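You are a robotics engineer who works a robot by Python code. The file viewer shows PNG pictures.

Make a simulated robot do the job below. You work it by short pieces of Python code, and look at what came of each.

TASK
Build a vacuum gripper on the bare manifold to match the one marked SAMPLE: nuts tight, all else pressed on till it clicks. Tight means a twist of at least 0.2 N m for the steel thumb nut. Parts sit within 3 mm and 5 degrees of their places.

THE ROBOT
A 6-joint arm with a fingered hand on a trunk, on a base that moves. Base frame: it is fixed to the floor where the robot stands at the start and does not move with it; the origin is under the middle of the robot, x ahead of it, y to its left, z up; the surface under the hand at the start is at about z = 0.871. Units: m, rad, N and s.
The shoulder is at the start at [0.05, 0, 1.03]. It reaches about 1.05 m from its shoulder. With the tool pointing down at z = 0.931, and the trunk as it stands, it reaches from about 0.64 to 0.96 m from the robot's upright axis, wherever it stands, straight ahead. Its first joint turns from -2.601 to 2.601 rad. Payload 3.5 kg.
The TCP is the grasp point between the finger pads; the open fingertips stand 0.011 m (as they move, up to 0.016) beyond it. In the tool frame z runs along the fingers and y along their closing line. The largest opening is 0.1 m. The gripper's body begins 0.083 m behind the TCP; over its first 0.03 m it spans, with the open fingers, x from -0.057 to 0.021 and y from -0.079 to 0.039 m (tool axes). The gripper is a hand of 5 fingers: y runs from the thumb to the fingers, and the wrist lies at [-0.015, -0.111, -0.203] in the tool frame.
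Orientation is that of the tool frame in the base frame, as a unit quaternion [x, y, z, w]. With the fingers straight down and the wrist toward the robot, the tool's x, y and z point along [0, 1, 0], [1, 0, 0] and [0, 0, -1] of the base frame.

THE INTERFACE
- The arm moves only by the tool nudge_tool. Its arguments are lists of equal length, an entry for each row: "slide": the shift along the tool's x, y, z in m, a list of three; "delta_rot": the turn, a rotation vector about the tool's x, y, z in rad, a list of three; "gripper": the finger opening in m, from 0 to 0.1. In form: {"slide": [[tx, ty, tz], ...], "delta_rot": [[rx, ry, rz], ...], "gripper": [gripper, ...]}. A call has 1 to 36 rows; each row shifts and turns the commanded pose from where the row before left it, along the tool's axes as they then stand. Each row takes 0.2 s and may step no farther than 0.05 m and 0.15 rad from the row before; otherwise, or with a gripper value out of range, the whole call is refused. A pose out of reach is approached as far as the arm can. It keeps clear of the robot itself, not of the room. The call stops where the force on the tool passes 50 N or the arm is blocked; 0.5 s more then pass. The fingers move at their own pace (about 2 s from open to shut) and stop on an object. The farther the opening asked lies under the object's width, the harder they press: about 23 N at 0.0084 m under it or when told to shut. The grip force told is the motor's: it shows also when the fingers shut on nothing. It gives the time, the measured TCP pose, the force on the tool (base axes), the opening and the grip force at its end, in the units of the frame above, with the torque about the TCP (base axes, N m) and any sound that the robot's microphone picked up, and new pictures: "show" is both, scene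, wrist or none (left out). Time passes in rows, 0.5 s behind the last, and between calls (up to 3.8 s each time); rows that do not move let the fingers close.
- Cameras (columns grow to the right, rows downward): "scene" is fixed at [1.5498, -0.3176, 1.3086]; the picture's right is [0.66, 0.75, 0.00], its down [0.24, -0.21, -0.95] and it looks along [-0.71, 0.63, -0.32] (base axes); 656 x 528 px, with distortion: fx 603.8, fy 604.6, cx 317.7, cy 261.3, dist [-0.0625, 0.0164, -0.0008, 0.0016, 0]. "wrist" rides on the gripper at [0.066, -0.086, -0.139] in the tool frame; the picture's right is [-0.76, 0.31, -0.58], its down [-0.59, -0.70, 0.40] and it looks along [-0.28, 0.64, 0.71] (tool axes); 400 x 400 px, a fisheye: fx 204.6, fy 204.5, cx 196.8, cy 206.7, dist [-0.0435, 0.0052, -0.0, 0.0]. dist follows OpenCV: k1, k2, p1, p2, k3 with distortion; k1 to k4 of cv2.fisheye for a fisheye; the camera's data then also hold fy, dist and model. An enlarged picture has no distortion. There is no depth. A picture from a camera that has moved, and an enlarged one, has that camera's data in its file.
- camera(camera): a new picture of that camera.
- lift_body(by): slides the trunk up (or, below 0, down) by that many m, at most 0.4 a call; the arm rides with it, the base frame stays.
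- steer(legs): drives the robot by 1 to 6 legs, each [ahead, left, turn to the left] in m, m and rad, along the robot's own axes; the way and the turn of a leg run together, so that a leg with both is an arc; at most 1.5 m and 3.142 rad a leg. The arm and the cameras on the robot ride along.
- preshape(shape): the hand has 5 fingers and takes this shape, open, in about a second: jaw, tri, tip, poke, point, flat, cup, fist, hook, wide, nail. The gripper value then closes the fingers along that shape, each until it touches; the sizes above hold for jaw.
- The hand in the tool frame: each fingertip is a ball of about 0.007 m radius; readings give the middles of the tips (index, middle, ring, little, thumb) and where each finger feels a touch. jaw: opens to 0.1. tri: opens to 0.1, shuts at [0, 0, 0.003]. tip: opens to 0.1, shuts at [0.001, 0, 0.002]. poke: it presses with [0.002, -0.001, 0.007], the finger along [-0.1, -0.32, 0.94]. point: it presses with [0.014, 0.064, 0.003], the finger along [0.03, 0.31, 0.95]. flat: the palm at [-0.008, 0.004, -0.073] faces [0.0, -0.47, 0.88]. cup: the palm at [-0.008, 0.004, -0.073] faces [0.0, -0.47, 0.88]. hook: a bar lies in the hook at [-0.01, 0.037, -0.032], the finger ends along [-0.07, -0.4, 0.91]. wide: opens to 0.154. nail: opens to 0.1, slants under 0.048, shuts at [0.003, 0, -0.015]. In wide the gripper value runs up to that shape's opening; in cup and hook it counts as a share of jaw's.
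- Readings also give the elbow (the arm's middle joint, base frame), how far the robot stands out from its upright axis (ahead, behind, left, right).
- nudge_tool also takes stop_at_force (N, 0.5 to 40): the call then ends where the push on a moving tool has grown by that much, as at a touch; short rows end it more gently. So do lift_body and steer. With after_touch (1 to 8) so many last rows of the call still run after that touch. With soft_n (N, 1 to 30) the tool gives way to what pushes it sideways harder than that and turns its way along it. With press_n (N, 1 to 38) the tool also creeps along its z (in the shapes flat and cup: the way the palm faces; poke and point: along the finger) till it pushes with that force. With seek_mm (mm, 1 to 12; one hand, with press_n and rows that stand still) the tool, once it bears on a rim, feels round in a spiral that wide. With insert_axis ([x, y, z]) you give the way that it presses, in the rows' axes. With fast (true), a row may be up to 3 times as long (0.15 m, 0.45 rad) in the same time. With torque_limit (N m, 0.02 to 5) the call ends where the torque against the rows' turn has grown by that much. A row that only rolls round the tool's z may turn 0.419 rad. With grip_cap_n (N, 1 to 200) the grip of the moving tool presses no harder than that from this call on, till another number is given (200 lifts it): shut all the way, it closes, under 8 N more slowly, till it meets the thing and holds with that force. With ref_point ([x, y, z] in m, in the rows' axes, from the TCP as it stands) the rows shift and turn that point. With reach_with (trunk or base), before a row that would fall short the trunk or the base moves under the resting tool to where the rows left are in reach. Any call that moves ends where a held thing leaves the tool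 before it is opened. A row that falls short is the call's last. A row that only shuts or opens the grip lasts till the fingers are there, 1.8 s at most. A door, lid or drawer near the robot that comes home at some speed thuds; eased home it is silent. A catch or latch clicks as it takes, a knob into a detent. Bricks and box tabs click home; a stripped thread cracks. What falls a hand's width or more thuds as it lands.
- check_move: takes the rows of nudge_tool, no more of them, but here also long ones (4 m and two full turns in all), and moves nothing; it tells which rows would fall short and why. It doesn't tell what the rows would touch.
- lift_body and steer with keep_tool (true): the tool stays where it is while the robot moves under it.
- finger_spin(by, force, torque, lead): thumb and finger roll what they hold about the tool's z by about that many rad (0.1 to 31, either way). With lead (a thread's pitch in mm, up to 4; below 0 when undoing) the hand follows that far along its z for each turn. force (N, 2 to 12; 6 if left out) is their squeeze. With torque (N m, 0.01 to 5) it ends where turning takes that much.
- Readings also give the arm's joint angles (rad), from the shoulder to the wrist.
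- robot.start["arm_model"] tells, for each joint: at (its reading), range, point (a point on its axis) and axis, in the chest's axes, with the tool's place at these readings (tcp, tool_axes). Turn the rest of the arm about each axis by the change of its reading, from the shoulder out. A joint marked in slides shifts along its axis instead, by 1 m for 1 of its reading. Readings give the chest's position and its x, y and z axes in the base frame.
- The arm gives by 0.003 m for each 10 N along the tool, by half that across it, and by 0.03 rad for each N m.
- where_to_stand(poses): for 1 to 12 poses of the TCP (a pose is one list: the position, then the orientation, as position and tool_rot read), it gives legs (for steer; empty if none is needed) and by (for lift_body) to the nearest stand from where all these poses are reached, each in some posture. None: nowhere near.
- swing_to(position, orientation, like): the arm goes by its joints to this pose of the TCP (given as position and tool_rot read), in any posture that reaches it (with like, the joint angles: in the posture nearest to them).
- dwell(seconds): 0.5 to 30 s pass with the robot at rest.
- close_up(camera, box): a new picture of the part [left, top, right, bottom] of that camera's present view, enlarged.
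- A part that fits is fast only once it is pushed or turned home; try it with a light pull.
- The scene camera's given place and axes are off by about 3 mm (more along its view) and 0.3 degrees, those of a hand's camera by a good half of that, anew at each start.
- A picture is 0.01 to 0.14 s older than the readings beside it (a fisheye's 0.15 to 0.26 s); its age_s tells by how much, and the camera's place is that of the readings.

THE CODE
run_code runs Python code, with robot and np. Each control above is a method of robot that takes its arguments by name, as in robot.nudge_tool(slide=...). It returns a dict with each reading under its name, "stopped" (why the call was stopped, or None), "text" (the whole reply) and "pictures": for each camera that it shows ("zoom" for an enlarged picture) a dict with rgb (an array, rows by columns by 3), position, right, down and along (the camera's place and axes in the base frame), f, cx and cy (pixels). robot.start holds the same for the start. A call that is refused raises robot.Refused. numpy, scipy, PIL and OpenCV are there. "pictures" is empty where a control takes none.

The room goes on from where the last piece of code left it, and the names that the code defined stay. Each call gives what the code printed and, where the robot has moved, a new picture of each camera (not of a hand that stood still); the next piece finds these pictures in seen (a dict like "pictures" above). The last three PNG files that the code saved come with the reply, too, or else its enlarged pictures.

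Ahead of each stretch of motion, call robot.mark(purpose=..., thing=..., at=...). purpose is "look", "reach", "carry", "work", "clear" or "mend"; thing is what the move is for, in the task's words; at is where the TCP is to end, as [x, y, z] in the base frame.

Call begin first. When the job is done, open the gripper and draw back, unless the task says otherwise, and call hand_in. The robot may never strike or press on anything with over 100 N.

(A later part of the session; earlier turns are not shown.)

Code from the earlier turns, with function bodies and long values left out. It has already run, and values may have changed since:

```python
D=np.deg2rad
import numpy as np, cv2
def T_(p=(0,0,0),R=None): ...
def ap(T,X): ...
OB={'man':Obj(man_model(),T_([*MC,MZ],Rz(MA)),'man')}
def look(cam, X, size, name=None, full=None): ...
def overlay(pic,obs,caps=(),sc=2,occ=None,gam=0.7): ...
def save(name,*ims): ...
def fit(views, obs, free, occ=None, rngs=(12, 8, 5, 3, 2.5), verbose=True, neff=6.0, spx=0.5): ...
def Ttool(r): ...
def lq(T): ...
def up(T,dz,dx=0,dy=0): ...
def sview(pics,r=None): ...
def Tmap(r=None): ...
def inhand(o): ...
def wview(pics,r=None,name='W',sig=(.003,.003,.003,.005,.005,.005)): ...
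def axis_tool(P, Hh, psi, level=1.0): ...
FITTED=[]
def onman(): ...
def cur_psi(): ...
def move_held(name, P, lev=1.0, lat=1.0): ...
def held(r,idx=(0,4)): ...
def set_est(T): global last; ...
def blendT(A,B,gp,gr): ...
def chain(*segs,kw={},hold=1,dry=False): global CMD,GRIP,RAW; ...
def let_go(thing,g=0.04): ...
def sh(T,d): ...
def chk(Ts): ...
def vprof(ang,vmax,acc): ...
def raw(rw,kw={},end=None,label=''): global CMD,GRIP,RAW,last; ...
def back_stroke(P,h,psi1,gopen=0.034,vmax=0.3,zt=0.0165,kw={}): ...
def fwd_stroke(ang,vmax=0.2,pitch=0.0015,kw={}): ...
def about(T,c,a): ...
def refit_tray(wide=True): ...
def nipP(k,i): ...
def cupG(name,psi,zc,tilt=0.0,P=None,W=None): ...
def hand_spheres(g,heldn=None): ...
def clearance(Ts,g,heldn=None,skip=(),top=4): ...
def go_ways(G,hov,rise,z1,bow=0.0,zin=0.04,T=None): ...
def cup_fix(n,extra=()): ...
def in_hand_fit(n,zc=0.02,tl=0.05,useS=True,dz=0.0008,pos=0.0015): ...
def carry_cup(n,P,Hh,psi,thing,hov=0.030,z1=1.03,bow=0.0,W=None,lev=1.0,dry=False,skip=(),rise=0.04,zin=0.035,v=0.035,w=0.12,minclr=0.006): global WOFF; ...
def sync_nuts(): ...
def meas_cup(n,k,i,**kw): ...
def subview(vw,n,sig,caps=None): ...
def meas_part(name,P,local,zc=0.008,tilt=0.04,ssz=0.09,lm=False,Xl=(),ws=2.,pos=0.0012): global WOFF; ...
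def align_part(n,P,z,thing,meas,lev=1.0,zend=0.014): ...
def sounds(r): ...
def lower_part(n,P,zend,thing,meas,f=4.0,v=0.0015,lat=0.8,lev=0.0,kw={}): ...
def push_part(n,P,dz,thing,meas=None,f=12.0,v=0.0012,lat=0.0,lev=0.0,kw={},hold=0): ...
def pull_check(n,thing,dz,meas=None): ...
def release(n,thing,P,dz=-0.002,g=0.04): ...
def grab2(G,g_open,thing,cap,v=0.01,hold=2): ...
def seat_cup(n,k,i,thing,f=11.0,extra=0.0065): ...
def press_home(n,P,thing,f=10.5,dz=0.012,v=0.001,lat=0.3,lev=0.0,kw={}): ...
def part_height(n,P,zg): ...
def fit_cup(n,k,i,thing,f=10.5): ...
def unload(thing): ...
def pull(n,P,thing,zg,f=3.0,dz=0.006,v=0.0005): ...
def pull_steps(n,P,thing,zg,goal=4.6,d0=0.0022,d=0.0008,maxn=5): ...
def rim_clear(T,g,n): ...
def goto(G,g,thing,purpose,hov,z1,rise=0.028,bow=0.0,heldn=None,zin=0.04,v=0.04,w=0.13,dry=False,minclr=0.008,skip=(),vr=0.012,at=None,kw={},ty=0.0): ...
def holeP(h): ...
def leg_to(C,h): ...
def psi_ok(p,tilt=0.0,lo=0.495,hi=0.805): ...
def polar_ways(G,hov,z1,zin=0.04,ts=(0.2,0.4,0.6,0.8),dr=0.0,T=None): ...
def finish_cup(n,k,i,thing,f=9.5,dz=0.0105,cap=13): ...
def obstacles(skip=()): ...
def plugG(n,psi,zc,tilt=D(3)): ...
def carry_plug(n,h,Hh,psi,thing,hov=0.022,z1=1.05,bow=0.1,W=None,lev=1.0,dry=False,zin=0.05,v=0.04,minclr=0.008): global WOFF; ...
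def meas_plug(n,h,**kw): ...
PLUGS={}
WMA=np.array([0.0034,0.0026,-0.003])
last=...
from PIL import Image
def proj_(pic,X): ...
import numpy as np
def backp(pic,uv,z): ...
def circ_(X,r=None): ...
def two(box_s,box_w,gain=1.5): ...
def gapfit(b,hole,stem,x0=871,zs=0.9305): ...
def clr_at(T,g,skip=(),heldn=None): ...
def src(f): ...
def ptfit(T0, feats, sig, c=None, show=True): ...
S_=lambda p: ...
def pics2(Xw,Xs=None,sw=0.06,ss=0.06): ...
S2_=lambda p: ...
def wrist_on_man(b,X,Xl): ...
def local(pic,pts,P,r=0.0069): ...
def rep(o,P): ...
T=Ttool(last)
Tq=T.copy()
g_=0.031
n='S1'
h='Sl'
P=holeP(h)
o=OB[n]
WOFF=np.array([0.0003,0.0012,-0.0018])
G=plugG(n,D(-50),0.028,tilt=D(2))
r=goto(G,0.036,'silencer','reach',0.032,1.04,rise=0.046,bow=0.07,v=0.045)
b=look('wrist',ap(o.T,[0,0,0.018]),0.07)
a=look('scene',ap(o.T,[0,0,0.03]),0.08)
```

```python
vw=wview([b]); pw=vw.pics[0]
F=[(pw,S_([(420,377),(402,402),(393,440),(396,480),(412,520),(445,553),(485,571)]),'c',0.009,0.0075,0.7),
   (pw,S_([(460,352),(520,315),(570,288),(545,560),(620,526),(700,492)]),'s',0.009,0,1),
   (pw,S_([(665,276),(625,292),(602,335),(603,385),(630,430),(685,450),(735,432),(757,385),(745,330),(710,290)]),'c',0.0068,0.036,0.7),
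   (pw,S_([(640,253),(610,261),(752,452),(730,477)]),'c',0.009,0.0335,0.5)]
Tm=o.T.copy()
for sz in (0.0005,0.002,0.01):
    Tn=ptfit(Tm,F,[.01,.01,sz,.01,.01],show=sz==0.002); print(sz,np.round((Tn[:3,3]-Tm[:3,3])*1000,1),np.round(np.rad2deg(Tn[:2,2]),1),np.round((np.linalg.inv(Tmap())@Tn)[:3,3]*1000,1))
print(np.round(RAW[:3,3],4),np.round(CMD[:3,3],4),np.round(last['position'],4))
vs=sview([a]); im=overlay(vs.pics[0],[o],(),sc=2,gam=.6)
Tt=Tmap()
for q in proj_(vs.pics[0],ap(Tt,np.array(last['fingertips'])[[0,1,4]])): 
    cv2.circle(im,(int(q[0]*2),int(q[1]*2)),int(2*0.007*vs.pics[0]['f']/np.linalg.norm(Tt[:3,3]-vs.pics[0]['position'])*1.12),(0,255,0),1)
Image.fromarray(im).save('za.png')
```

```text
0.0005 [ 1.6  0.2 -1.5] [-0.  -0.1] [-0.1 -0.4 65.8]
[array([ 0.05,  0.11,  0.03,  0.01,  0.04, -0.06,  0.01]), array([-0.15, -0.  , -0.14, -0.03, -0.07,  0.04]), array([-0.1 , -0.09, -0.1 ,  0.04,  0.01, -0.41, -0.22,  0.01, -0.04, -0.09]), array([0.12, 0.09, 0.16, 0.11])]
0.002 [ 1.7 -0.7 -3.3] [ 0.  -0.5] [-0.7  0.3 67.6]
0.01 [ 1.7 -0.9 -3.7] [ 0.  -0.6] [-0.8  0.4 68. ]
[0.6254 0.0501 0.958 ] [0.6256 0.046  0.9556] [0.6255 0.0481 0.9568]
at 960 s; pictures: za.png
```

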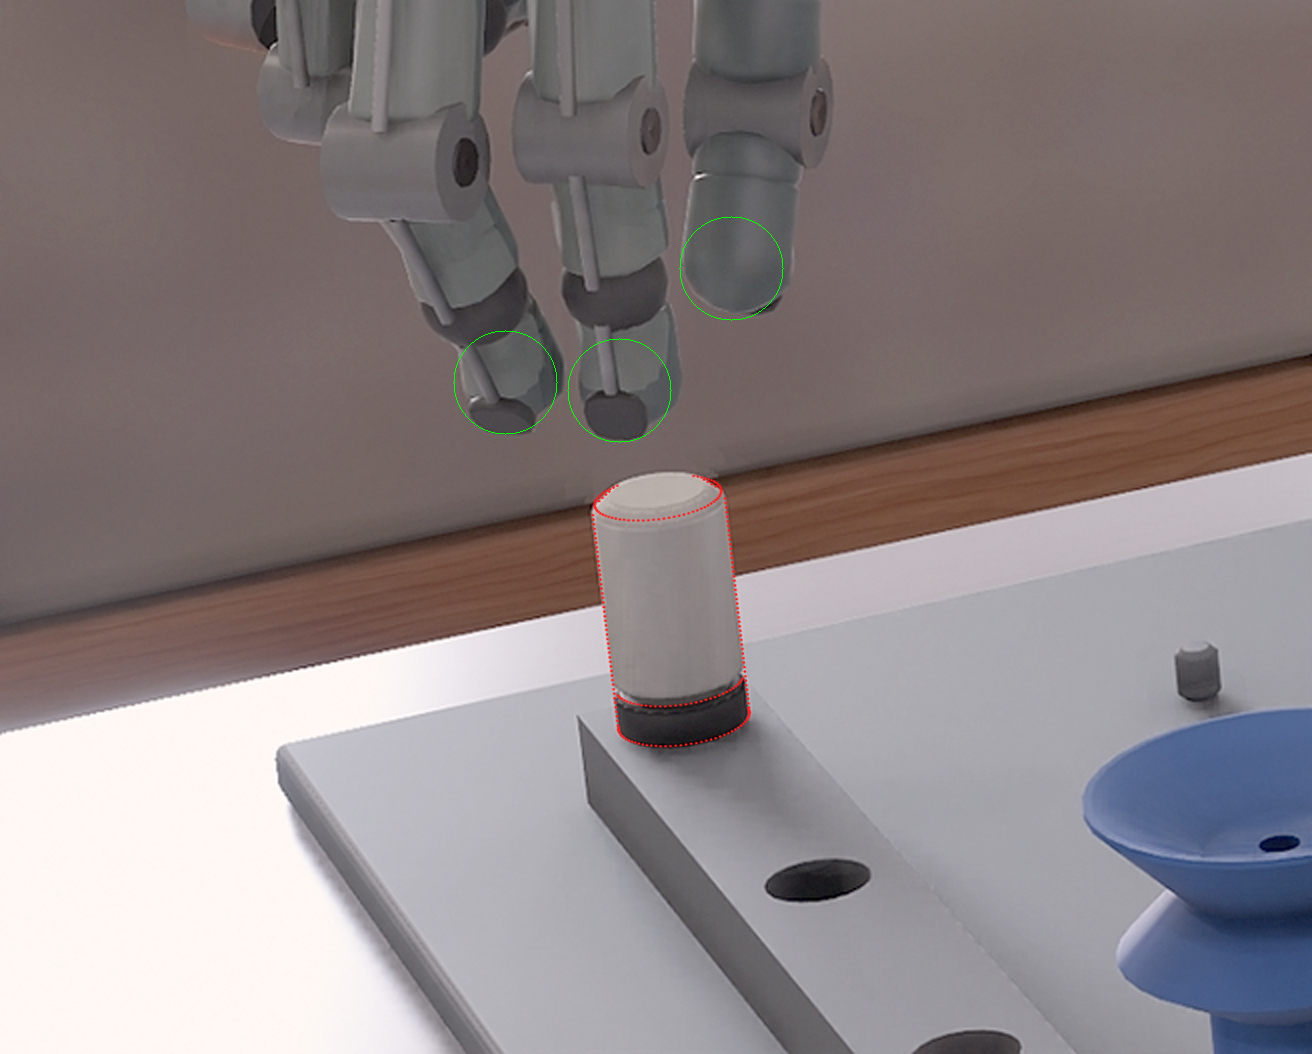

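```python
WOFF=WOFF+np.array([-0.0004,0.0005,0.0008])
G=plugG(n,D(-50),0.0275,tilt=D(2))
print(np.round(G[:3,3],4),rim_clear(G,0.036,n))
r=grab2(G,0.036,'silencer',13,hold=3)
print(r['fingertips'],held(r,(0,1,4)))
b=look('wrist',ap(o.T,[0,0,0.018]),0.06)
Image.fromarray(np.clip(np.array(Image.fromarray(b['rgb']).resize((1000,1000),Image.LANCZOS))*1.35,0,255).astype(np.uint8)).save('zb.png')
```

```text
[0.626  0.0455 0.9223] [11.3 11.2  8.3]
t 963.5 p [0.6243, 0.0483, 0.9237] psi -50.12 z [ 0.021  -0.0285 -0.9994] F [-1.0, 0.0, -0.4] M [0.0, 0.0, 0.0] op 0.0124 gf 9.3 stopped None
   rows 10 err mm [-1.7  2.8  1.4] mrad [-1.8  1.4 -2.2] {'mean force': [-0.01, 0.25, 0.06], 'touch': [[0.0053, 0.01, 0.0032], [-0.0057, 0.0078, 0.0034], None, None, [0.001, -0.0072, 0.0033]], 'stops so far': 1}
[[0.0094, 0.013, 0.0037], [-0.0085, 0.0109, 0.0032], [-0.0238, -0.018, -0.0476], [-0.0319, -0.0183, -0.0574], [0.0004, -0.0127, 0.0024]] True
at 964 s; pictures: scene, wrist, zb.png
```

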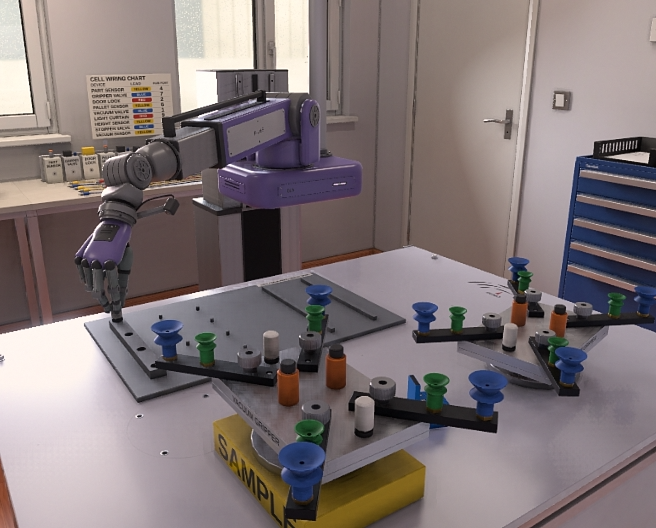

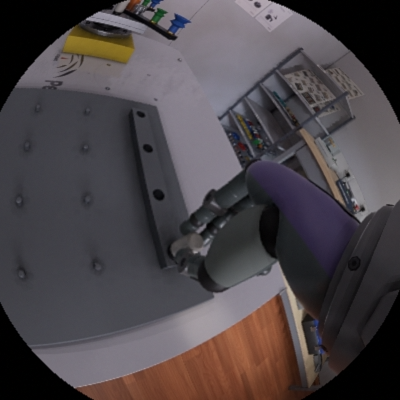

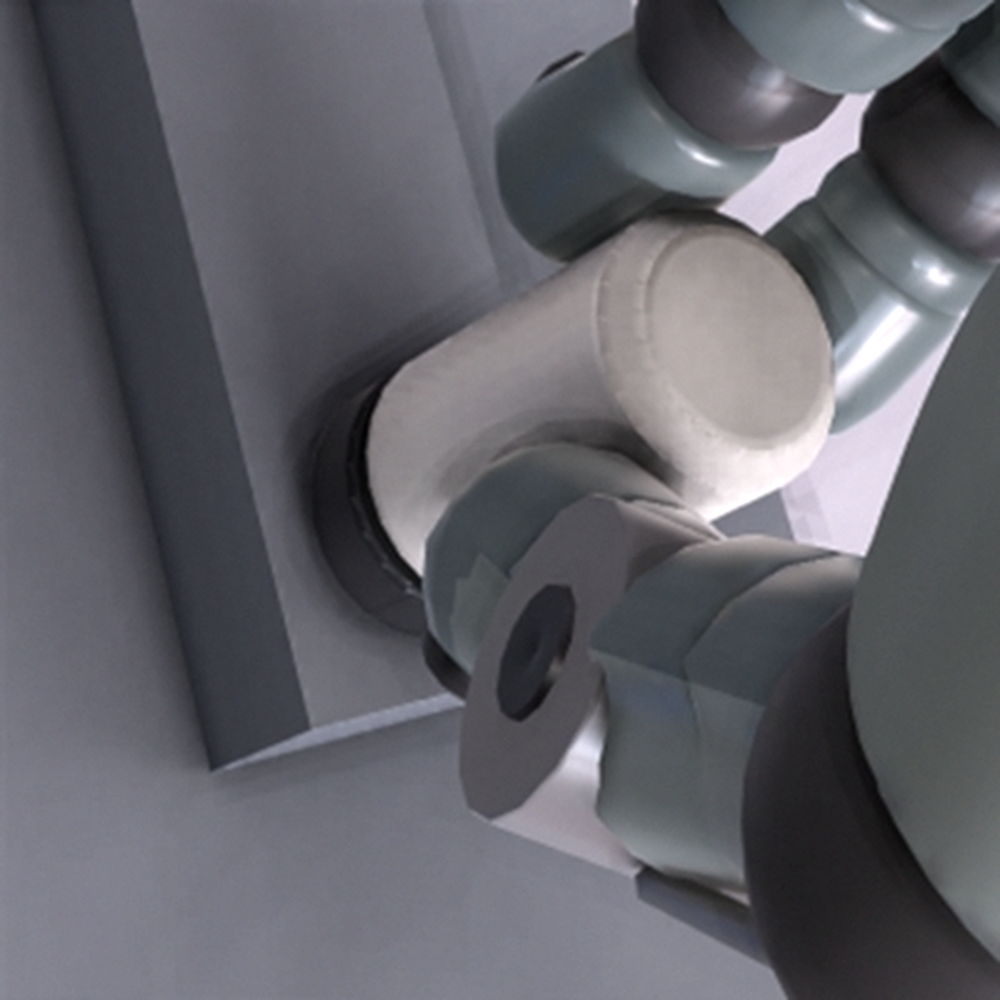

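```python
set_est(blendT(CMD,RAW,0.7,0.5))
vw=wview([b]); pw=vw.pics[0]
F=[(pw,S_([(392,377),(374,410),(367,450),(373,500),(393,545),(420,575)]),'c',0.009,0.0075,0.7),
   (pw,S_([(430,348),(500,305),(570,263),(720,517),(780,488)]),'s',0.009,0,1),
   (pw,S_([(715,232),(675,245),(650,290),(653,345),(682,400),(735,437),(785,433),(822,395)]),'c',0.0068,0.036,0.7),
   (pw,S_([(680,210),(645,220),(812,465)]),'c',0.009,0.0335,0.5)]
o.T=ptfit(Tm,F,[.003,.003,.0004,.05,.05]); Hh=inhand(o)
print(np.round(o.T[:3,3],4),np.round(np.rad2deg(o.T[:2,2]),1),'in hand',np.round(Hh[:3,3]*1000,1),np.round(np.rad2deg(Hh[:2,2]),1))
for ps in (-65,-70,-75,-80,-25):
    Ts=carry_plug(n,h,Hh,D(ps),'silencer',bow=0.05,lev=0.7,hov=0.020,minclr=0.007,dry=True)
    W0=WOFF.copy(); WOFF=WMA.copy(); Tp=axis_tool(P+[0,0,0.0005],Hh,D(ps),1.0); print(ps,'  seat',np.round(Tp[:3,2],3),np.round(lq(Tp),3),clr_at(Tp,0.012,skip=(n,)),clr_at(Tp,0.03,skip=(n,))); WOFF=W0
Image.fromarray(b['rgb'][::4,::4]).save('z.png')
```

```text
[array([ 0.02, -0.01, -0.03,  0.  ,  0.03, -0.03]), array([0.03, 0.06, 0.03, 0.17, 0.13]), array([-0.14, -0.04,  0.03,  0.04, -0.02, -0.18, -0.4 , -0.12]), array([-0.01, -0.04,  0.17])]
[0.6249 0.0483 0.8908] [ 1.  -1.8] in hand [-0.4 -0.3 31.5] [-0.4  4.1]
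rows 30 L 0.526..0.780 q6max 1.31 every row is in reach [('plate', 11.0, 21), ('N1', 11.4, 21), ('N4', 14.5, 19), ('FL', 24.9, 21)]
(np.float64(0.7802651018184055), np.float64(1.272882261622547))
-65   seat [ 0.023 -0.067 -0.997] [0.779 1.269] [('N1', 9.6), ('FL', 15.5), ('N4', 16.8), ('plate', 17.2)] [('N1', 4.5), ('FL', 11.5), ('plate', 16.5), ('NL', 17.8)]
rows 30 L 0.526..0.789 q6max 1.37 every row is in reach [('plate', 11.0, 21), ('N1', 12.5, 21), ('N4', 14.5, 19), ('FL', 24.9, 21)]
(np.float64(0.7896226757945781), np.float64(1.3306680083115494))
-70   seat [ 0.017 -0.069 -0.997] [0.788 1.329] [('N1', 10.1), ('FL', 15.4), ('N4', 15.8), ('plate', 17.2)] [('N1', 5.5), ('FL', 11.8), ('NL', 16.4), ('plate', 16.5)]
rows 30 L 0.527..0.799 q6max 1.42 every row is in reach [('plate', 11.0, 21), ('N1', 13.9, 21), ('N4', 14.5, 19), ('FL', 24.9, 21)]
(np.float64(0.7994308080896994), np.float64(1.3888629381831612))
-75   seat [ 0.011 -0.07  -0.997] [0.799 1.388] [('N1', 10.7), ('N4', 14.8), ('FL', 15.5), ('plate', 17.2)] [('N1', 6.8), ('FL', 12.3), ('N4', 15.2), ('NL', 15.2)]
rows 30 L 0.527..0.809 q6max 1.48 every row is in reach [('plate', 11.0, 21), ('N4', 14.5, 19), ('N1', 15.5, 21), ('FL', 24.9, 21)]
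(np.float64(0.8095998723533708), np.float64(1.4470841197130742))
-80   seat [ 0.005 -0.071 -0.997] [0.809 1.448] [('N1', 11.3), ('N4', 14.0), ('FL', 15.8), ('plate', 17.2)] [('N1', 8.3), ('FL', 12.5), ('N4', 13.3), ('NL', 14.2)]
rows 30 L 0.526..0.731 q6max 1.02 every row is in reach [('plate', 11.0, 21), ('N1', 11.5, 21), ('N4', 14.6, 19), ('FL', 25.1, 21)]
(np.float64(0.7315347157313665), np.float64(0.8971726606567141))
-25   seat [ 0.061 -0.037 -0.997] [0.727 0.876] [('N1', 12.5), ('FL', 16.6), ('plate', 17.2), ('N4', 19.8)] [('N1', 5.6), ('FL', 11.8), ('plate', 16.5), ('N4', 18.8)]
at 964 s; pictures: scene, wrist, z.png
```

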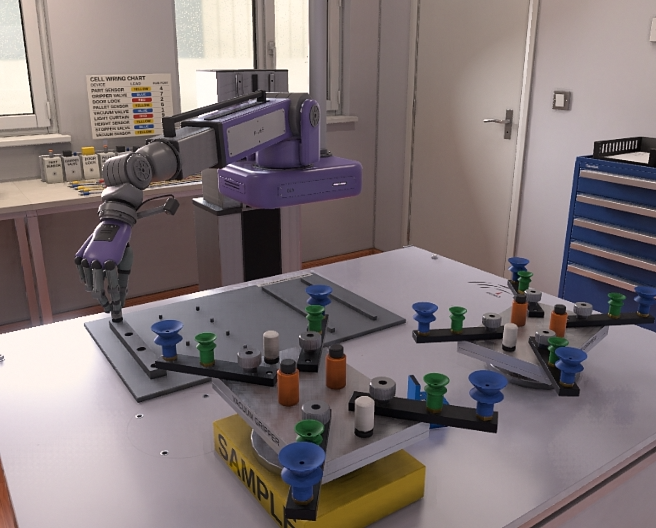

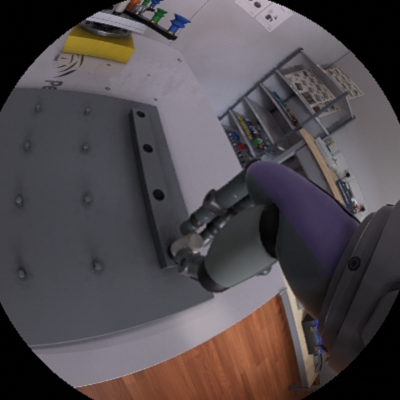

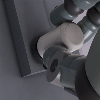

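```python
r=carry_plug(n,h,Hh,D(-75),'silencer',bow=0.05,lev=0.8,hov=0.019,minclr=0.007)
print(r['fingertips'],held(r,(0,1,4))); rep(o,P)
a,b=pics2(P+[0,0,0.024])
```

```text
rows 30 L 0.526..0.799 q6max 1.42 every row is in reach [('plate', 10.0, 21), ('N1', 13.3, 21), ('N4', 13.9, 19), ('FL', 24.6, 21)]
t 969.9 p [1.1524, 0.5509, 0.9813] psi -74.70 z [ 0.01   -0.0592 -0.9982] F [0.4, 0.3, 0.4] M [0.02, -0.01, -0.02] op 0.0107 gf 9.7 stopped None
   rows 30 err mm [ 2.2  1.7 -2.1] mrad [-3.  -0.7  5. ] {'mean force': [0.12, 0.05, -0.17], 'touch': [[0.006, 0.0073, 0.0028], [-0.0055, 0.0075, 0.0029], None, None, [0.0014, -0.0079, 0.0031]], 'stops so far': 1}
[[0.0086, 0.0121, 0.0029], [-0.0082, 0.0111, 0.0029], [-0.0229, -0.0201, -0.0549], [-0.0316, -0.0172, -0.0635], [0.0, -0.0141, 0.003]] True
offset [ 1.09  0.84 17.93] stem [1.07 0.99 6.93] tilt [ 0.12 -0.76] in hand [-0.4 -0.3 31.5] [-0.4  4.1] WOFF [ 3.4  2.6 -3. ]
at 970 s; pictures: scene, wrist, za.png, zb.png
```

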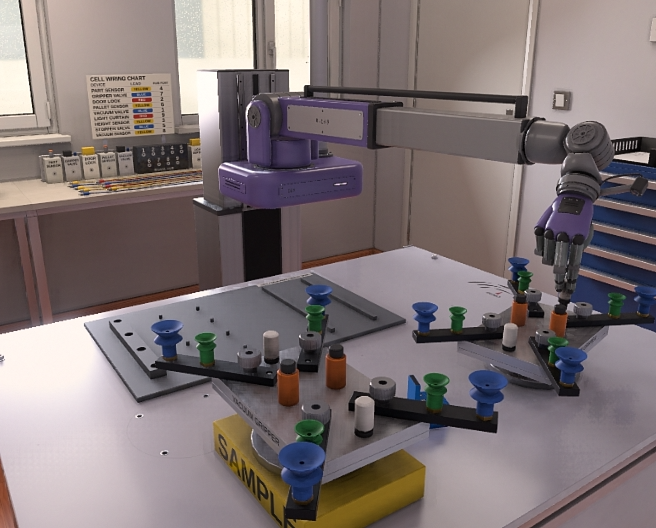

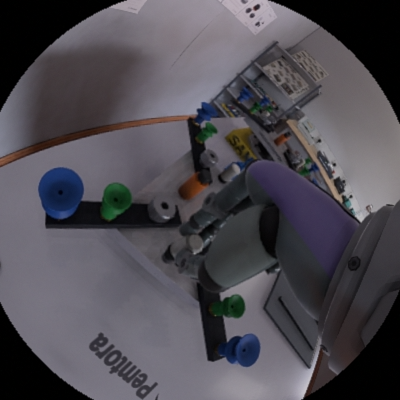

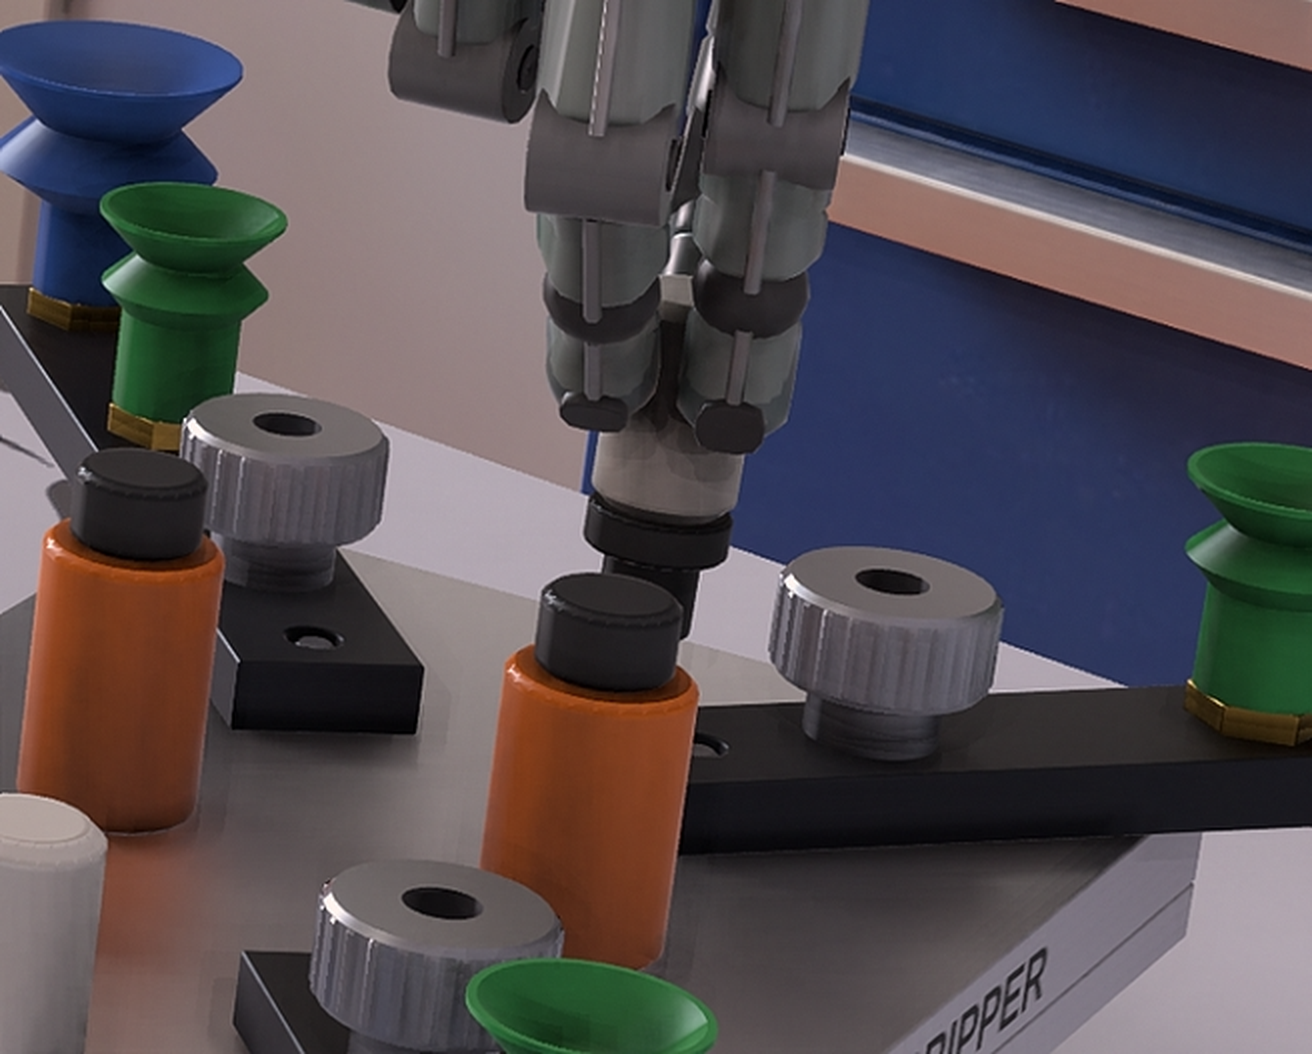

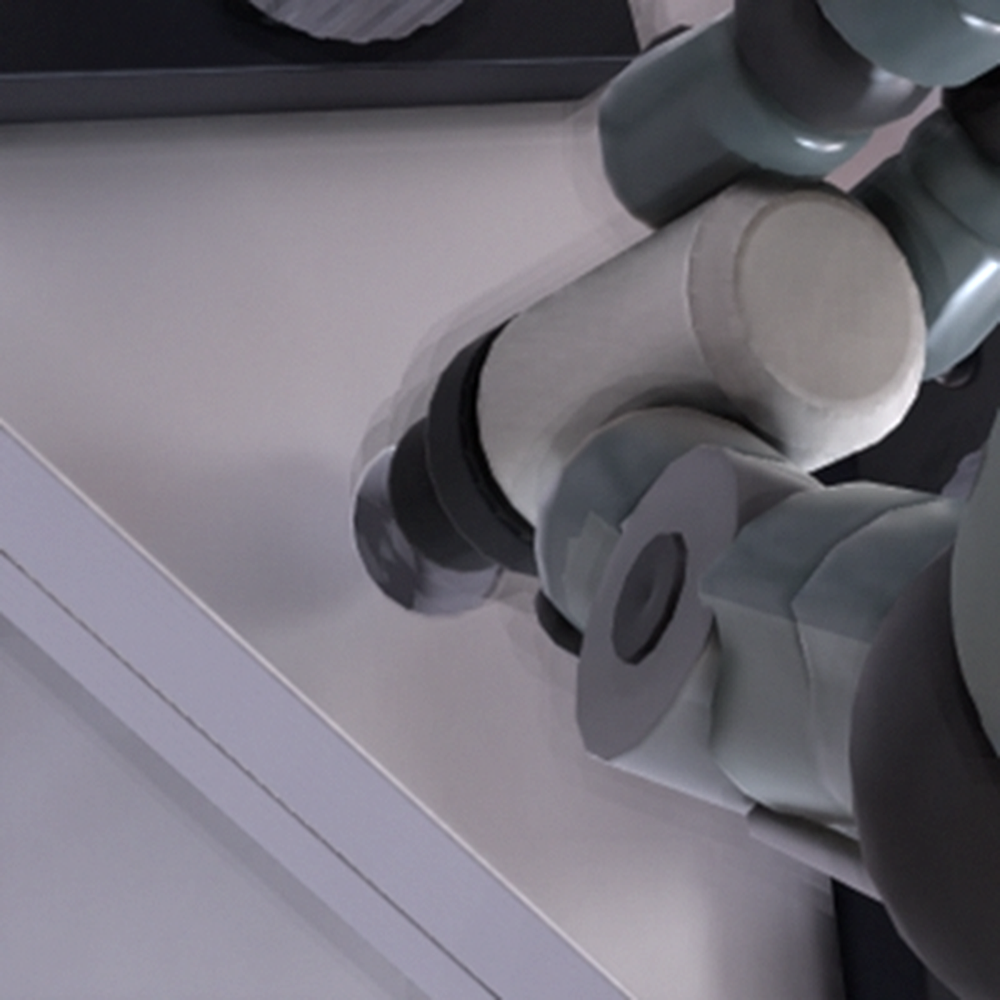

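```python
pw,Wg,vw=wrist_on_man(b,ap(o.T,[0,0,0.004]),[P]); print('Wg',Wg*1000)
def scene_local(a):
    vs=sview([a]); vs.sig=np.array([1e-3,1e-3,1e-3,1e-6,1e-6,1e-6]); fixed=[q for q in onman() if q is not OB[n]]
    s=fit([vs],fixed,{},occ=fixed+[OB[n]],rngs=(4,2.5,2.5),verbose=False); print('  scene shift',np.round((vs.d-vs.d0)[:3]*1000,2)); return vs.pics[0]
ps_=scene_local(a)
pw,dw=local(pw,S_([(392,446),(368,466),(354,505),(358,550),(380,592),(415,612),(455,614),(490,597)]),P,0.0067)
F=[(pw,S_([(408,432),(393,458),(388,495),(400,535),(428,562),(462,571)]),'c',0.0058,-0.0106,1),
   (pw,S_([(462,350),(440,380),(427,420),(427,465),(442,510),(470,545),(505,567),(535,576)]),'c',0.009,0.0008,0.7),
   (pw,S_([(512,320),(490,350),(478,390),(480,440),(497,485),(520,515)]),'c',0.009,0.0075,0.7),
   (pw,S_([(560,290),(620,253),(690,212),(820,470),(870,446)]),'s',0.009,0,1),
   (pw,S_([(800,197),(765,210),(740,255),(741,310),(770,365),(825,399),(875,395),(910,355)]),'c',0.0068,0.036,0.7),
   (ps_,S2_([(698,585),(692,625),(603,566)]),'s',0.00585,0,1),
   (ps_,S2_([(586,540),(610,560),(660,569),(705,568),(727,556)]),'c',0.009,0.0008,1),
   (ps_,S2_([(594,480),(597,440),(739,490),(743,460),(584,520),(733,530)]),'s',0.0089,0,1)]
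o.T=ptfit(o.T,F,[.004,.004,.004,.1,.1]); WOFF=Wg+np.r_[dw,0]; rep(o,P)
fixed=[q for q in onman() if q is not o]
save('v1',overlay(pw,[o]+fixed,(),sc=1.3,gam=.5),overlay(ps_,[o]+fixed,(),sc=1,gam=.6))
```

```text
Wg [ 4.1014  2.7438 -3.1773]
  scene shift [-0.84  1.56 -0.69]
  hole shift mm [-0.04 -0.18] rms 0.12 free r 6.81
[array([-0.04, -0.11, -0.03,  0.12,  0.06, -0.05]), array([-0.08, -0.13, -0.09,  0.01,  0.07,  0.01, -0.1 , -0.11]), array([-0.08, -0.17, -0.21, -0.19, -0.17, -0.19]), array([-0.08,  0.  , -0.03,  0.23,  0.14]), array([-0.16, -0.02,  0.04,  0.13,  0.08, -0.17, -0.26, -0.13]), array([0.15, 0.18, 0.07]), array([-0.16,  0.51,  0.12, -0.06, -0.1 ]), array([-0.3 ,  0.07,  0.26,  0.18,  0.19,  0.29])]
offset [ 1.84  1.13 17.68] stem [1.79 0.85 6.69] tilt [0.28 1.48] in hand [-0.3 -0.6 31.6] [0.3 1.9] WOFF [ 4.1  2.6 -3.2]
at 970 s; pictures: v1.png
```

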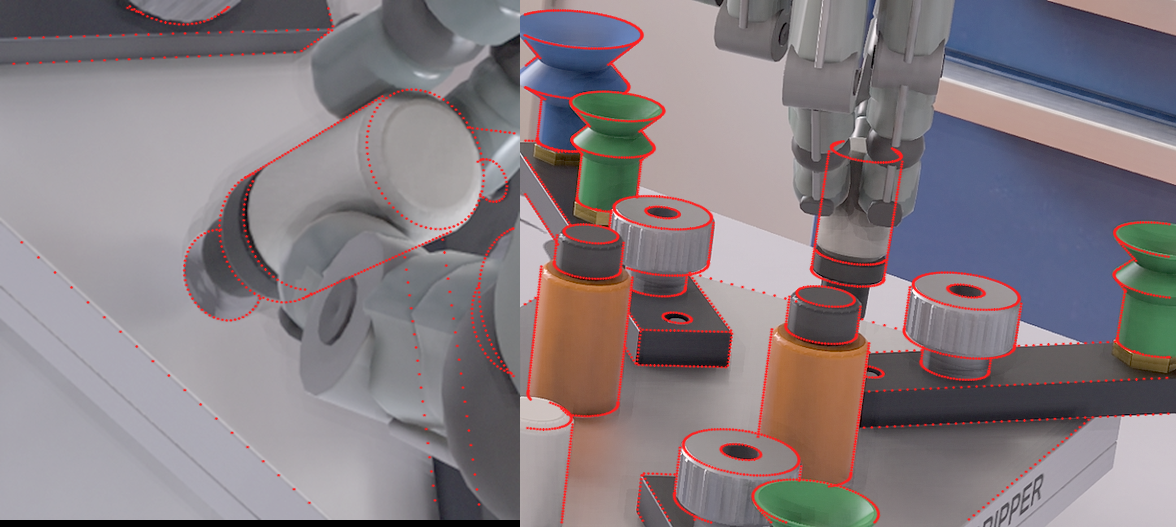

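```python
_=align_part(n,P,0.0135,'silencer',lambda:None,lev=0.6,zend=0.0)
rep(o,P)
a,b=pics2(P+[0,0,0.020])
```

```text
t 971.4 p [1.1497, 0.5465, 0.977] psi -75.30 z [ 0.0118 -0.0448 -0.9989] F [-0.2, -0.8, -0.7] M [0.0, -0.02, -0.03] op 0.0107 gf 9.1 stopped None
   rows 4 err mm [ 0.3 -1.9 -1.2] mrad [-3.2  0.  -6.3] {'mean force': [-0.05, -0.34, -0.25], 'touch': [[0.0055, 0.0063, 0.0034], [-0.0046, 0.0075, 0.0027], None, None, [0.0016, -0.0073, 0.0025]], 'stops so far': 1}
[0.0086, 0.0121, 0.0029] [-0.0082, 0.0111, 0.0029] [0.0, -0.0141, 0.003]
offset [ 0.08 -0.5  13.2 ] stem [ 0.06 -0.63  2.2 ] tilt [0.11 0.64] in hand [-0.3 -0.6 31.6] [0.3 1.9] WOFF [ 4.1  2.6 -3.2]
at 971 s; pictures: scene, wrist, za.png, zb.png
```

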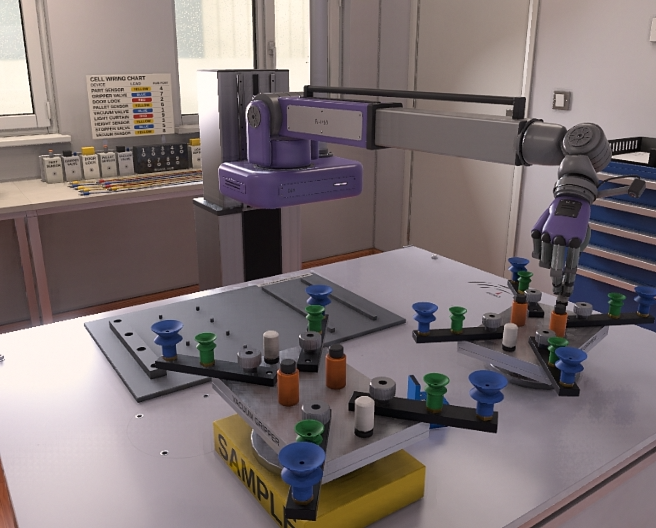

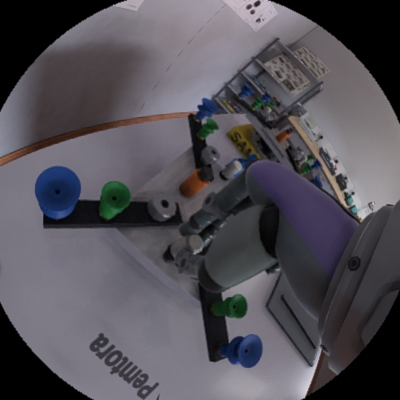

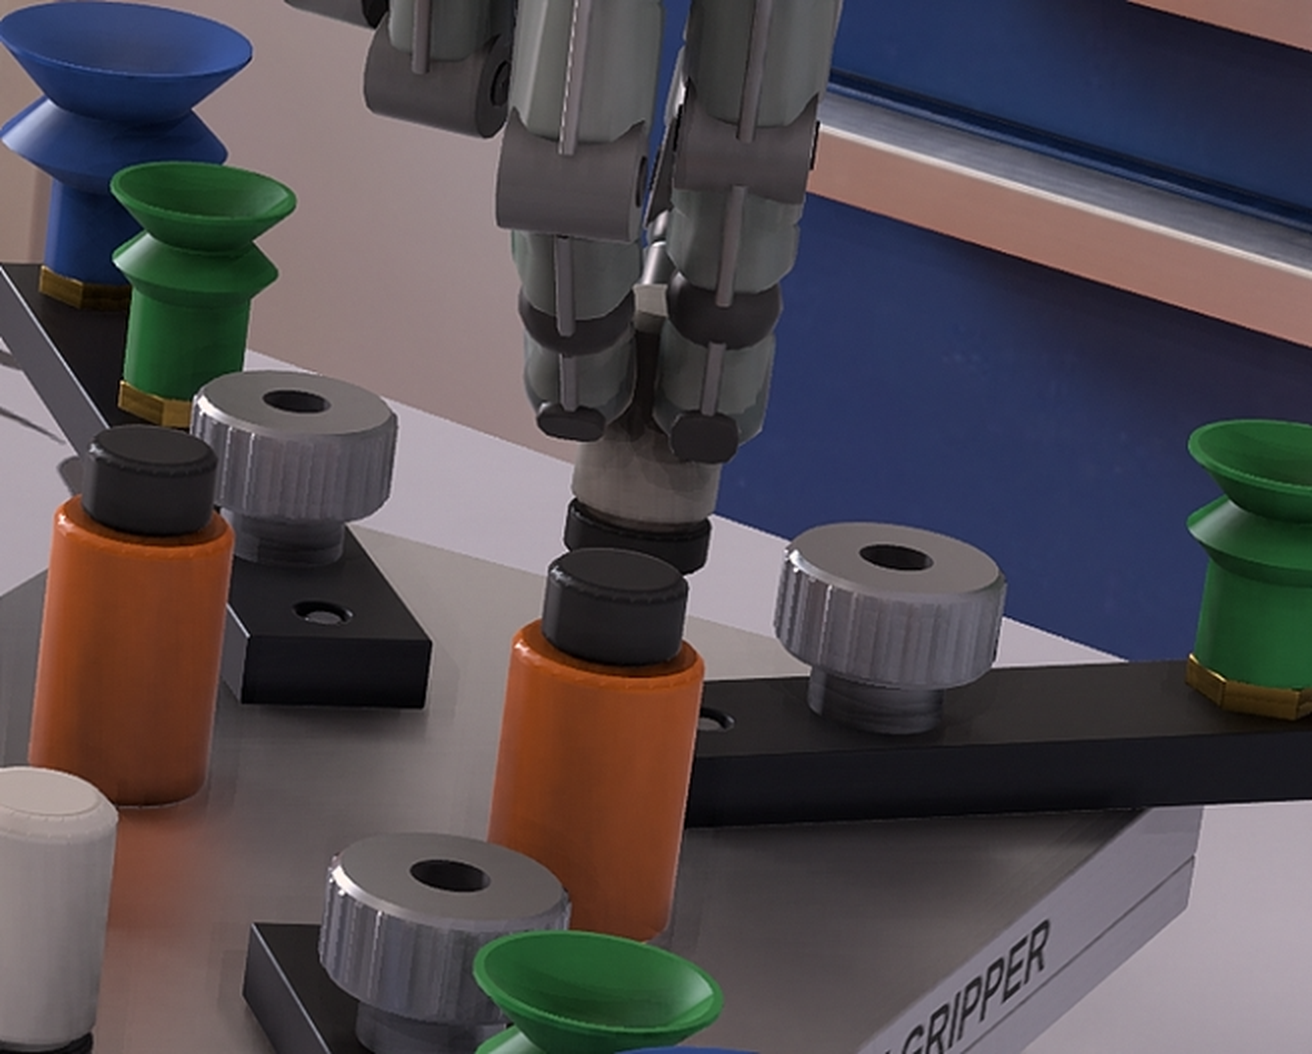

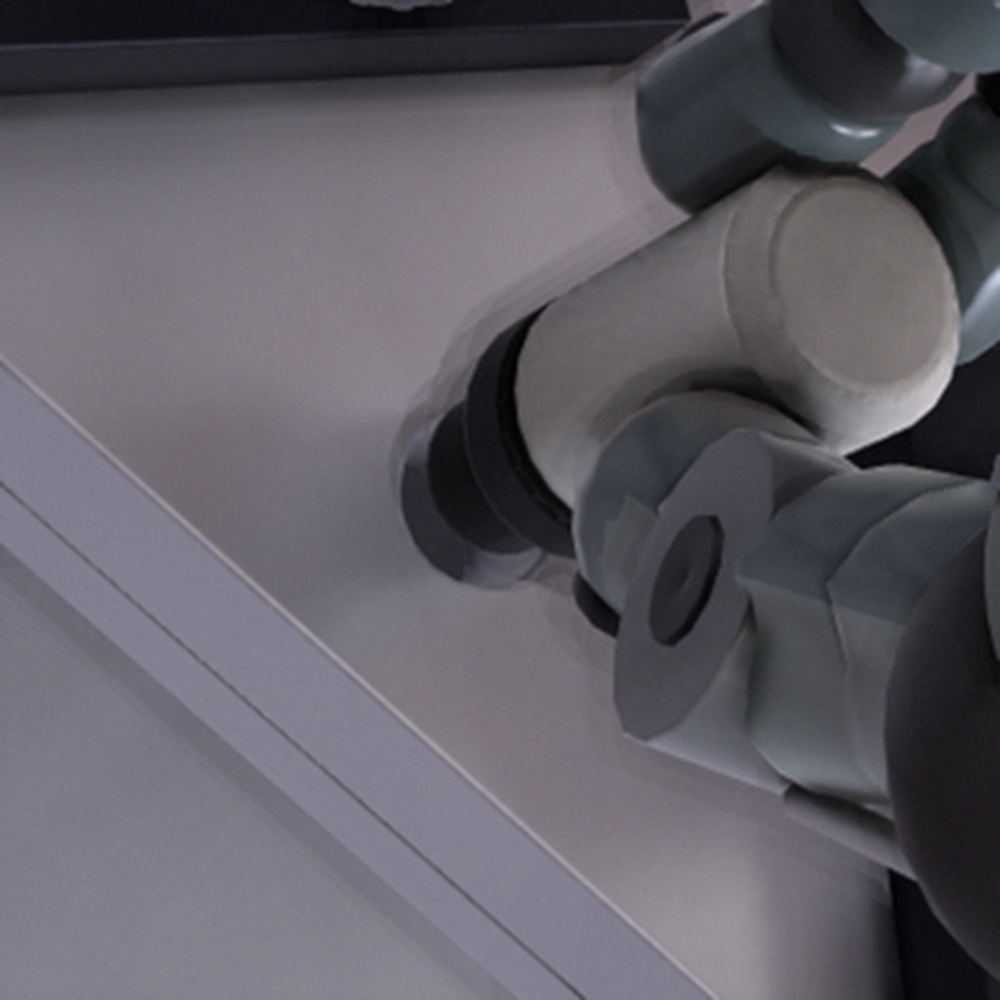

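```python
pw,Wg,vw=wrist_on_man(b,ap(o.T,[0,0,0.004]),[P]); print('Wg',Wg*1000)
ps_=scene_local(a)
pw,dw=local(pw,S_([(425,431),(407,455),(400,490),(406,528),(428,560),(460,581),(500,589),(535,571)]),P,0.0067)
F=[(pw,S_([(447,414),(431,440),(426,475),(438,515),(466,543),(500,553)]),'c',0.0058,-0.0106,1),
   (pw,S_([(500,333),(478,362),(465,402),(465,447),(480,492),(508,527),(543,549),(573,558)]),'c',0.009,0.0008,0.7),
   (pw,S_([(550,303),(528,333),(516,373),(518,422),(535,467),(558,497)]),'c',0.009,0.0075,0.7),
   (pw,S_([(598,273),(658,236),(728,196),(858,450),(908,427)]),'s',0.009,0,1),
   (pw,S_([(838,180),(803,193),(777,238),(778,293),(807,349),(862,384),(912,380),(946,340)]),'c',0.0068,0.036,0.7),
   (ps_,S2_([(566,545),(690,573),(705,565)]),'c',0.009,0.0008,1),
   (ps_,S2_([(600,518),(650,527),(695,525)]),'c',0.0088,0.0072,0.7),
   (ps_,S2_([(572,490),(576,450),(716,500),(720,470),(565,530),(710,540)]),'s',0.0089,0,1)]
o.T=ptfit(o.T,F,[.004,.004,.004,.1,.1]); WOFF=Wg+np.r_[dw,0]; rep(o,P)
save('v1',overlay(pw,[o]+fixed,(),sc=1.3,gam=.5),overlay(ps_,[o]+fixed,(),sc=1,gam=.6))
```

```text
Wg [ 4.9226  2.7735 -2.8052]
  scene shift [-0.62  1.15 -0.55]
  hole shift mm [-0.03 -0.16] rms 0.1 free r 6.71
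[array([ 0.38,  0.38,  0.39,  0.35,  0.13, -0.14]), array([ 0.19,  0.18,  0.2 ,  0.25,  0.26,  0.13, -0.05, -0.13]), array([ 0.16,  0.08,  0.03,  0.01, -0.03, -0.09]), array([0.21, 0.25, 0.12, 0.07, 0.06]), array([-0.01,  0.09,  0.13,  0.18,  0.12, -0.09, -0.19, -0.15]), array([ 0.29, -0.66, -0.84]), array([-0.27, -0.62, -0.77]), array([ 0.52,  0.73, -0.45, -0.51,  0.68, -0.45])]
offset [ 0.51 -0.9  13.04] stem [ 0.42 -0.99  2.04] tilt [0.45 0.45] in hand [-0.8 -0.3 32.1] [0.6 2.2] WOFF [ 4.9  2.6 -2.8]
at 971 s; pictures: v1.png
```

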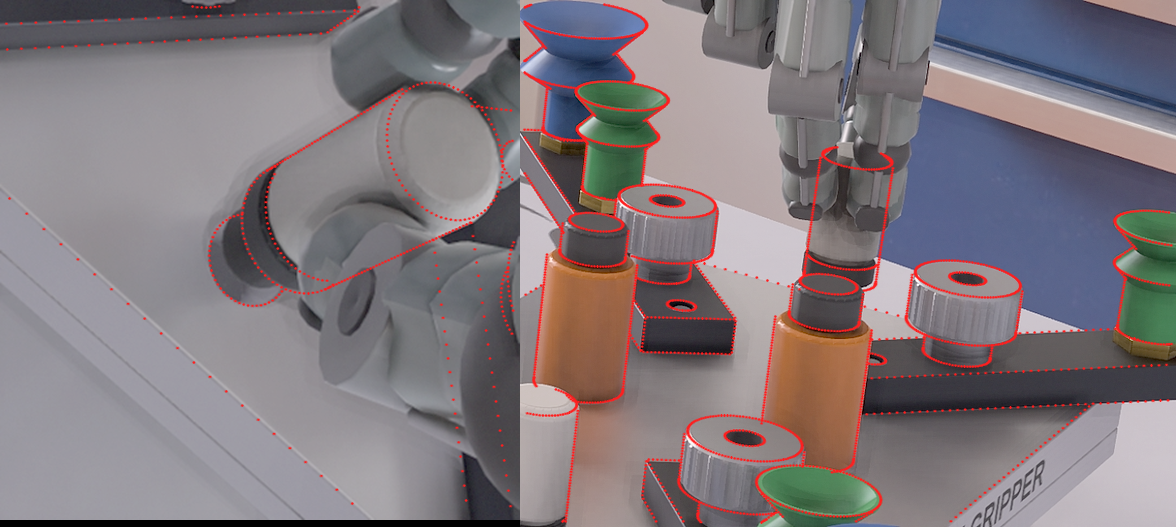

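```python
o.T[:3,3]=P+[0.0002,-0.0010,0.0131]
Hh=inhand(o); T1=move_held(n,P+[0,0,0.0126],0.3,1.0); T2=move_held(n,P+[0,0,0.0025],0.3,1.0)
print(np.round((T1[:3,3]-Ttool(last)[:3,3])*1000,2),clr_at(T2,0.012,skip=(n,)))
robot.mark(purpose='carry',thing='silencer',at=[float(x) for x in T2[:3,3]])
r=chain(([T1],None,dict(minrows=2,v=0.002)),([T2],None,dict(v=0.0013,ease=False)),hold=0,kw=dict(stop_at_force=5.0))
o.T=Tmap()@Hh; rep(o,P); print(r['fingertips'])
b=look('wrist',P+[0,0,0.012],0.06)
Image.fromarray(np.clip(np.array(Image.fromarray(b['rgb']).resize((1000,1000),Image.LANCZOS))*1.35,0,255).astype(np.uint8)).save('zb.png')
```

```text
[-0.27  0.93 -0.5 ] [('N1', 10.2), ('N4', 15.1), ('FL', 16.6), ('NL', 19.3)]
t 974.0 p [1.1495, 0.5481, 0.9669] psi -75.30 z [ 0.0118 -0.0448 -0.9989] F [0.0, 1.1, -0.4] M [0.01, 0.02, 0.01] op 0.0101 gf 9.2 stopped None
   rows 10 err mm [ 0.3 -0.8 -0.4] mrad [-4.8  2.4 -4.7] {'touch': [[0.0056, 0.0073, 0.0025], [-0.0066, 0.0075, 0.0035], None, None, [0.0005, -0.0078, 0.0025]], 'stops so far': 1}
offset [ 0.06 -0.23  2.4 ] stem [-0.01 -0.3  -8.6 ] tilt [0.35 0.38] in hand [-1.1 -0.3 32. ] [0.6 2.2] WOFF [ 4.9  2.6 -2.8]
[[0.0086, 0.0121, 0.0029], [-0.0092, 0.0115, 0.0043], [-0.0229, -0.0201, -0.0549], [-0.0316, -0.0172, -0.0635], [0.0, -0.0141, 0.003]]
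at 974 s; pictures: scene, wrist, zb.png
```

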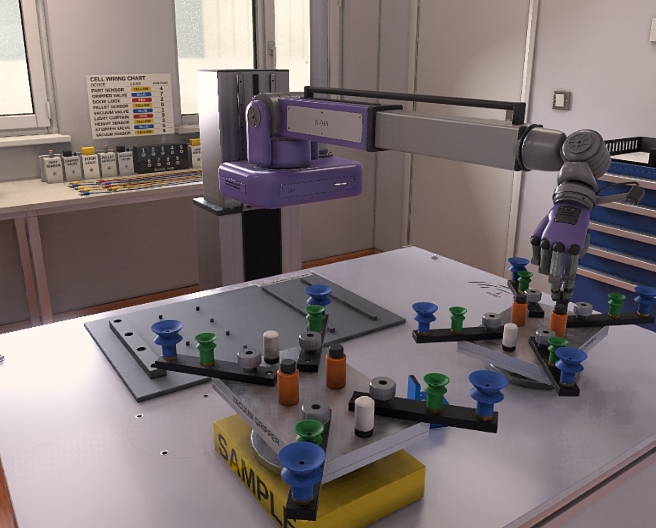

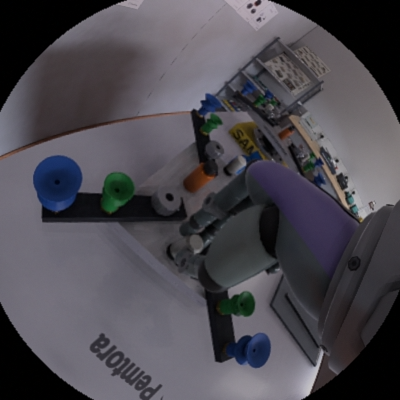

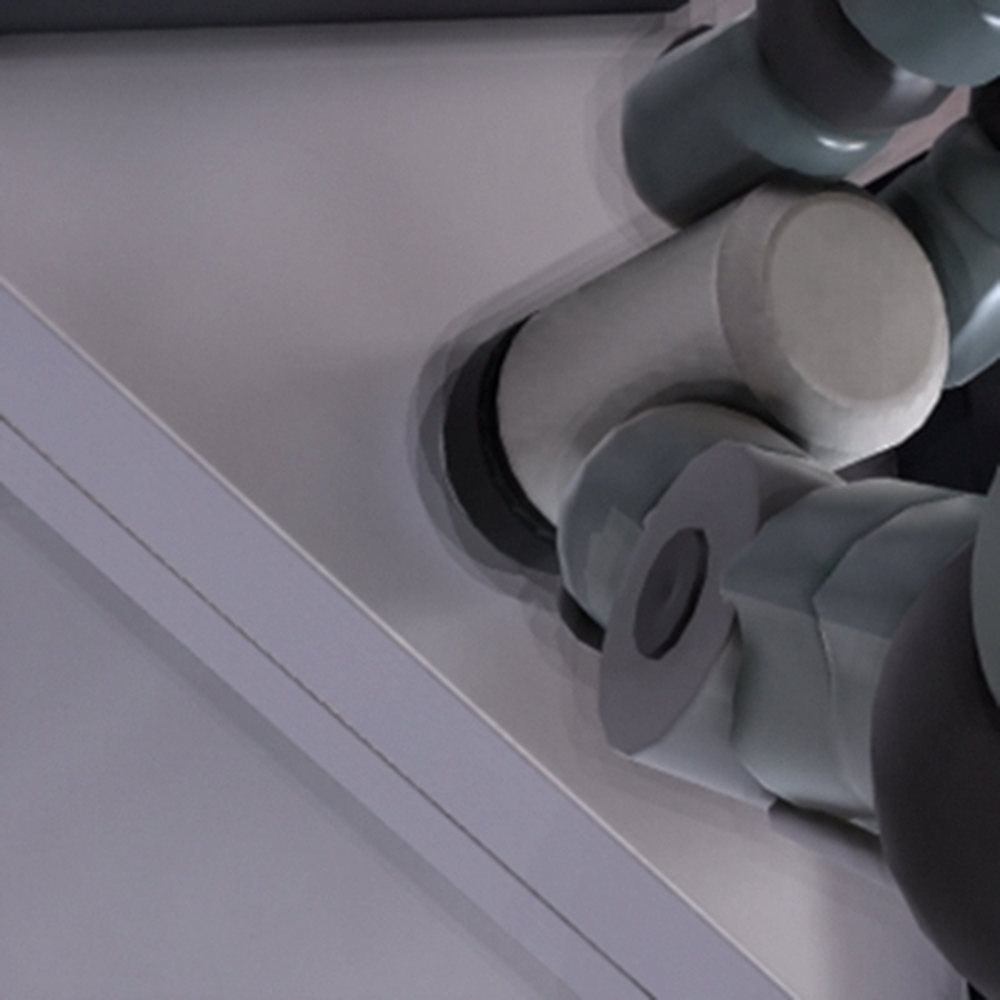

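```python
r=press_home(n,P,'silencer',f=13,dz=0.012,lat=0.0,kw=dict(grip_cap_n=17))
b=look('wrist',P+[0,0,0.012],0.06)
Image.fromarray(np.clip(np.array(Image.fromarray(b['rgb']).resize((1000,1000),Image.LANCZOS))*1.35,0,255).astype(np.uint8)).save('zb.png')
```

```text
t 977.3 p [1.1505, 0.5477, 0.9626] psi -75.17 z [ 0.0159 -0.0443 -0.9989] F [1.3, 1.1, 3.0] M [-0.02, 0.0, 0.01] op 0.0096 gf 16.6 stopped stopped in row 13: the force on the tool changed by as much as was asked; the commanded pose now lies on the row's line, as far along as the tool got
   rows 13 err mm [ 1.2 -1.   7.4] mrad [-3.1 -2.2 -1.2] {'touch': [[0.0063, 0.0078, 0.0038], [-0.0065, 0.0069, 0.0027], None, None, [-0.0001, -0.0083, 0.0024]], 'heard': 'snap', 'stops so far': 1}
[0.009, 0.0109, 0.0034] [-0.0091, 0.0109, 0.0031] [-0.0006, -0.0131, 0.0018] HEARD snap
at 977 s; pictures: scene, wrist, zb.png
```

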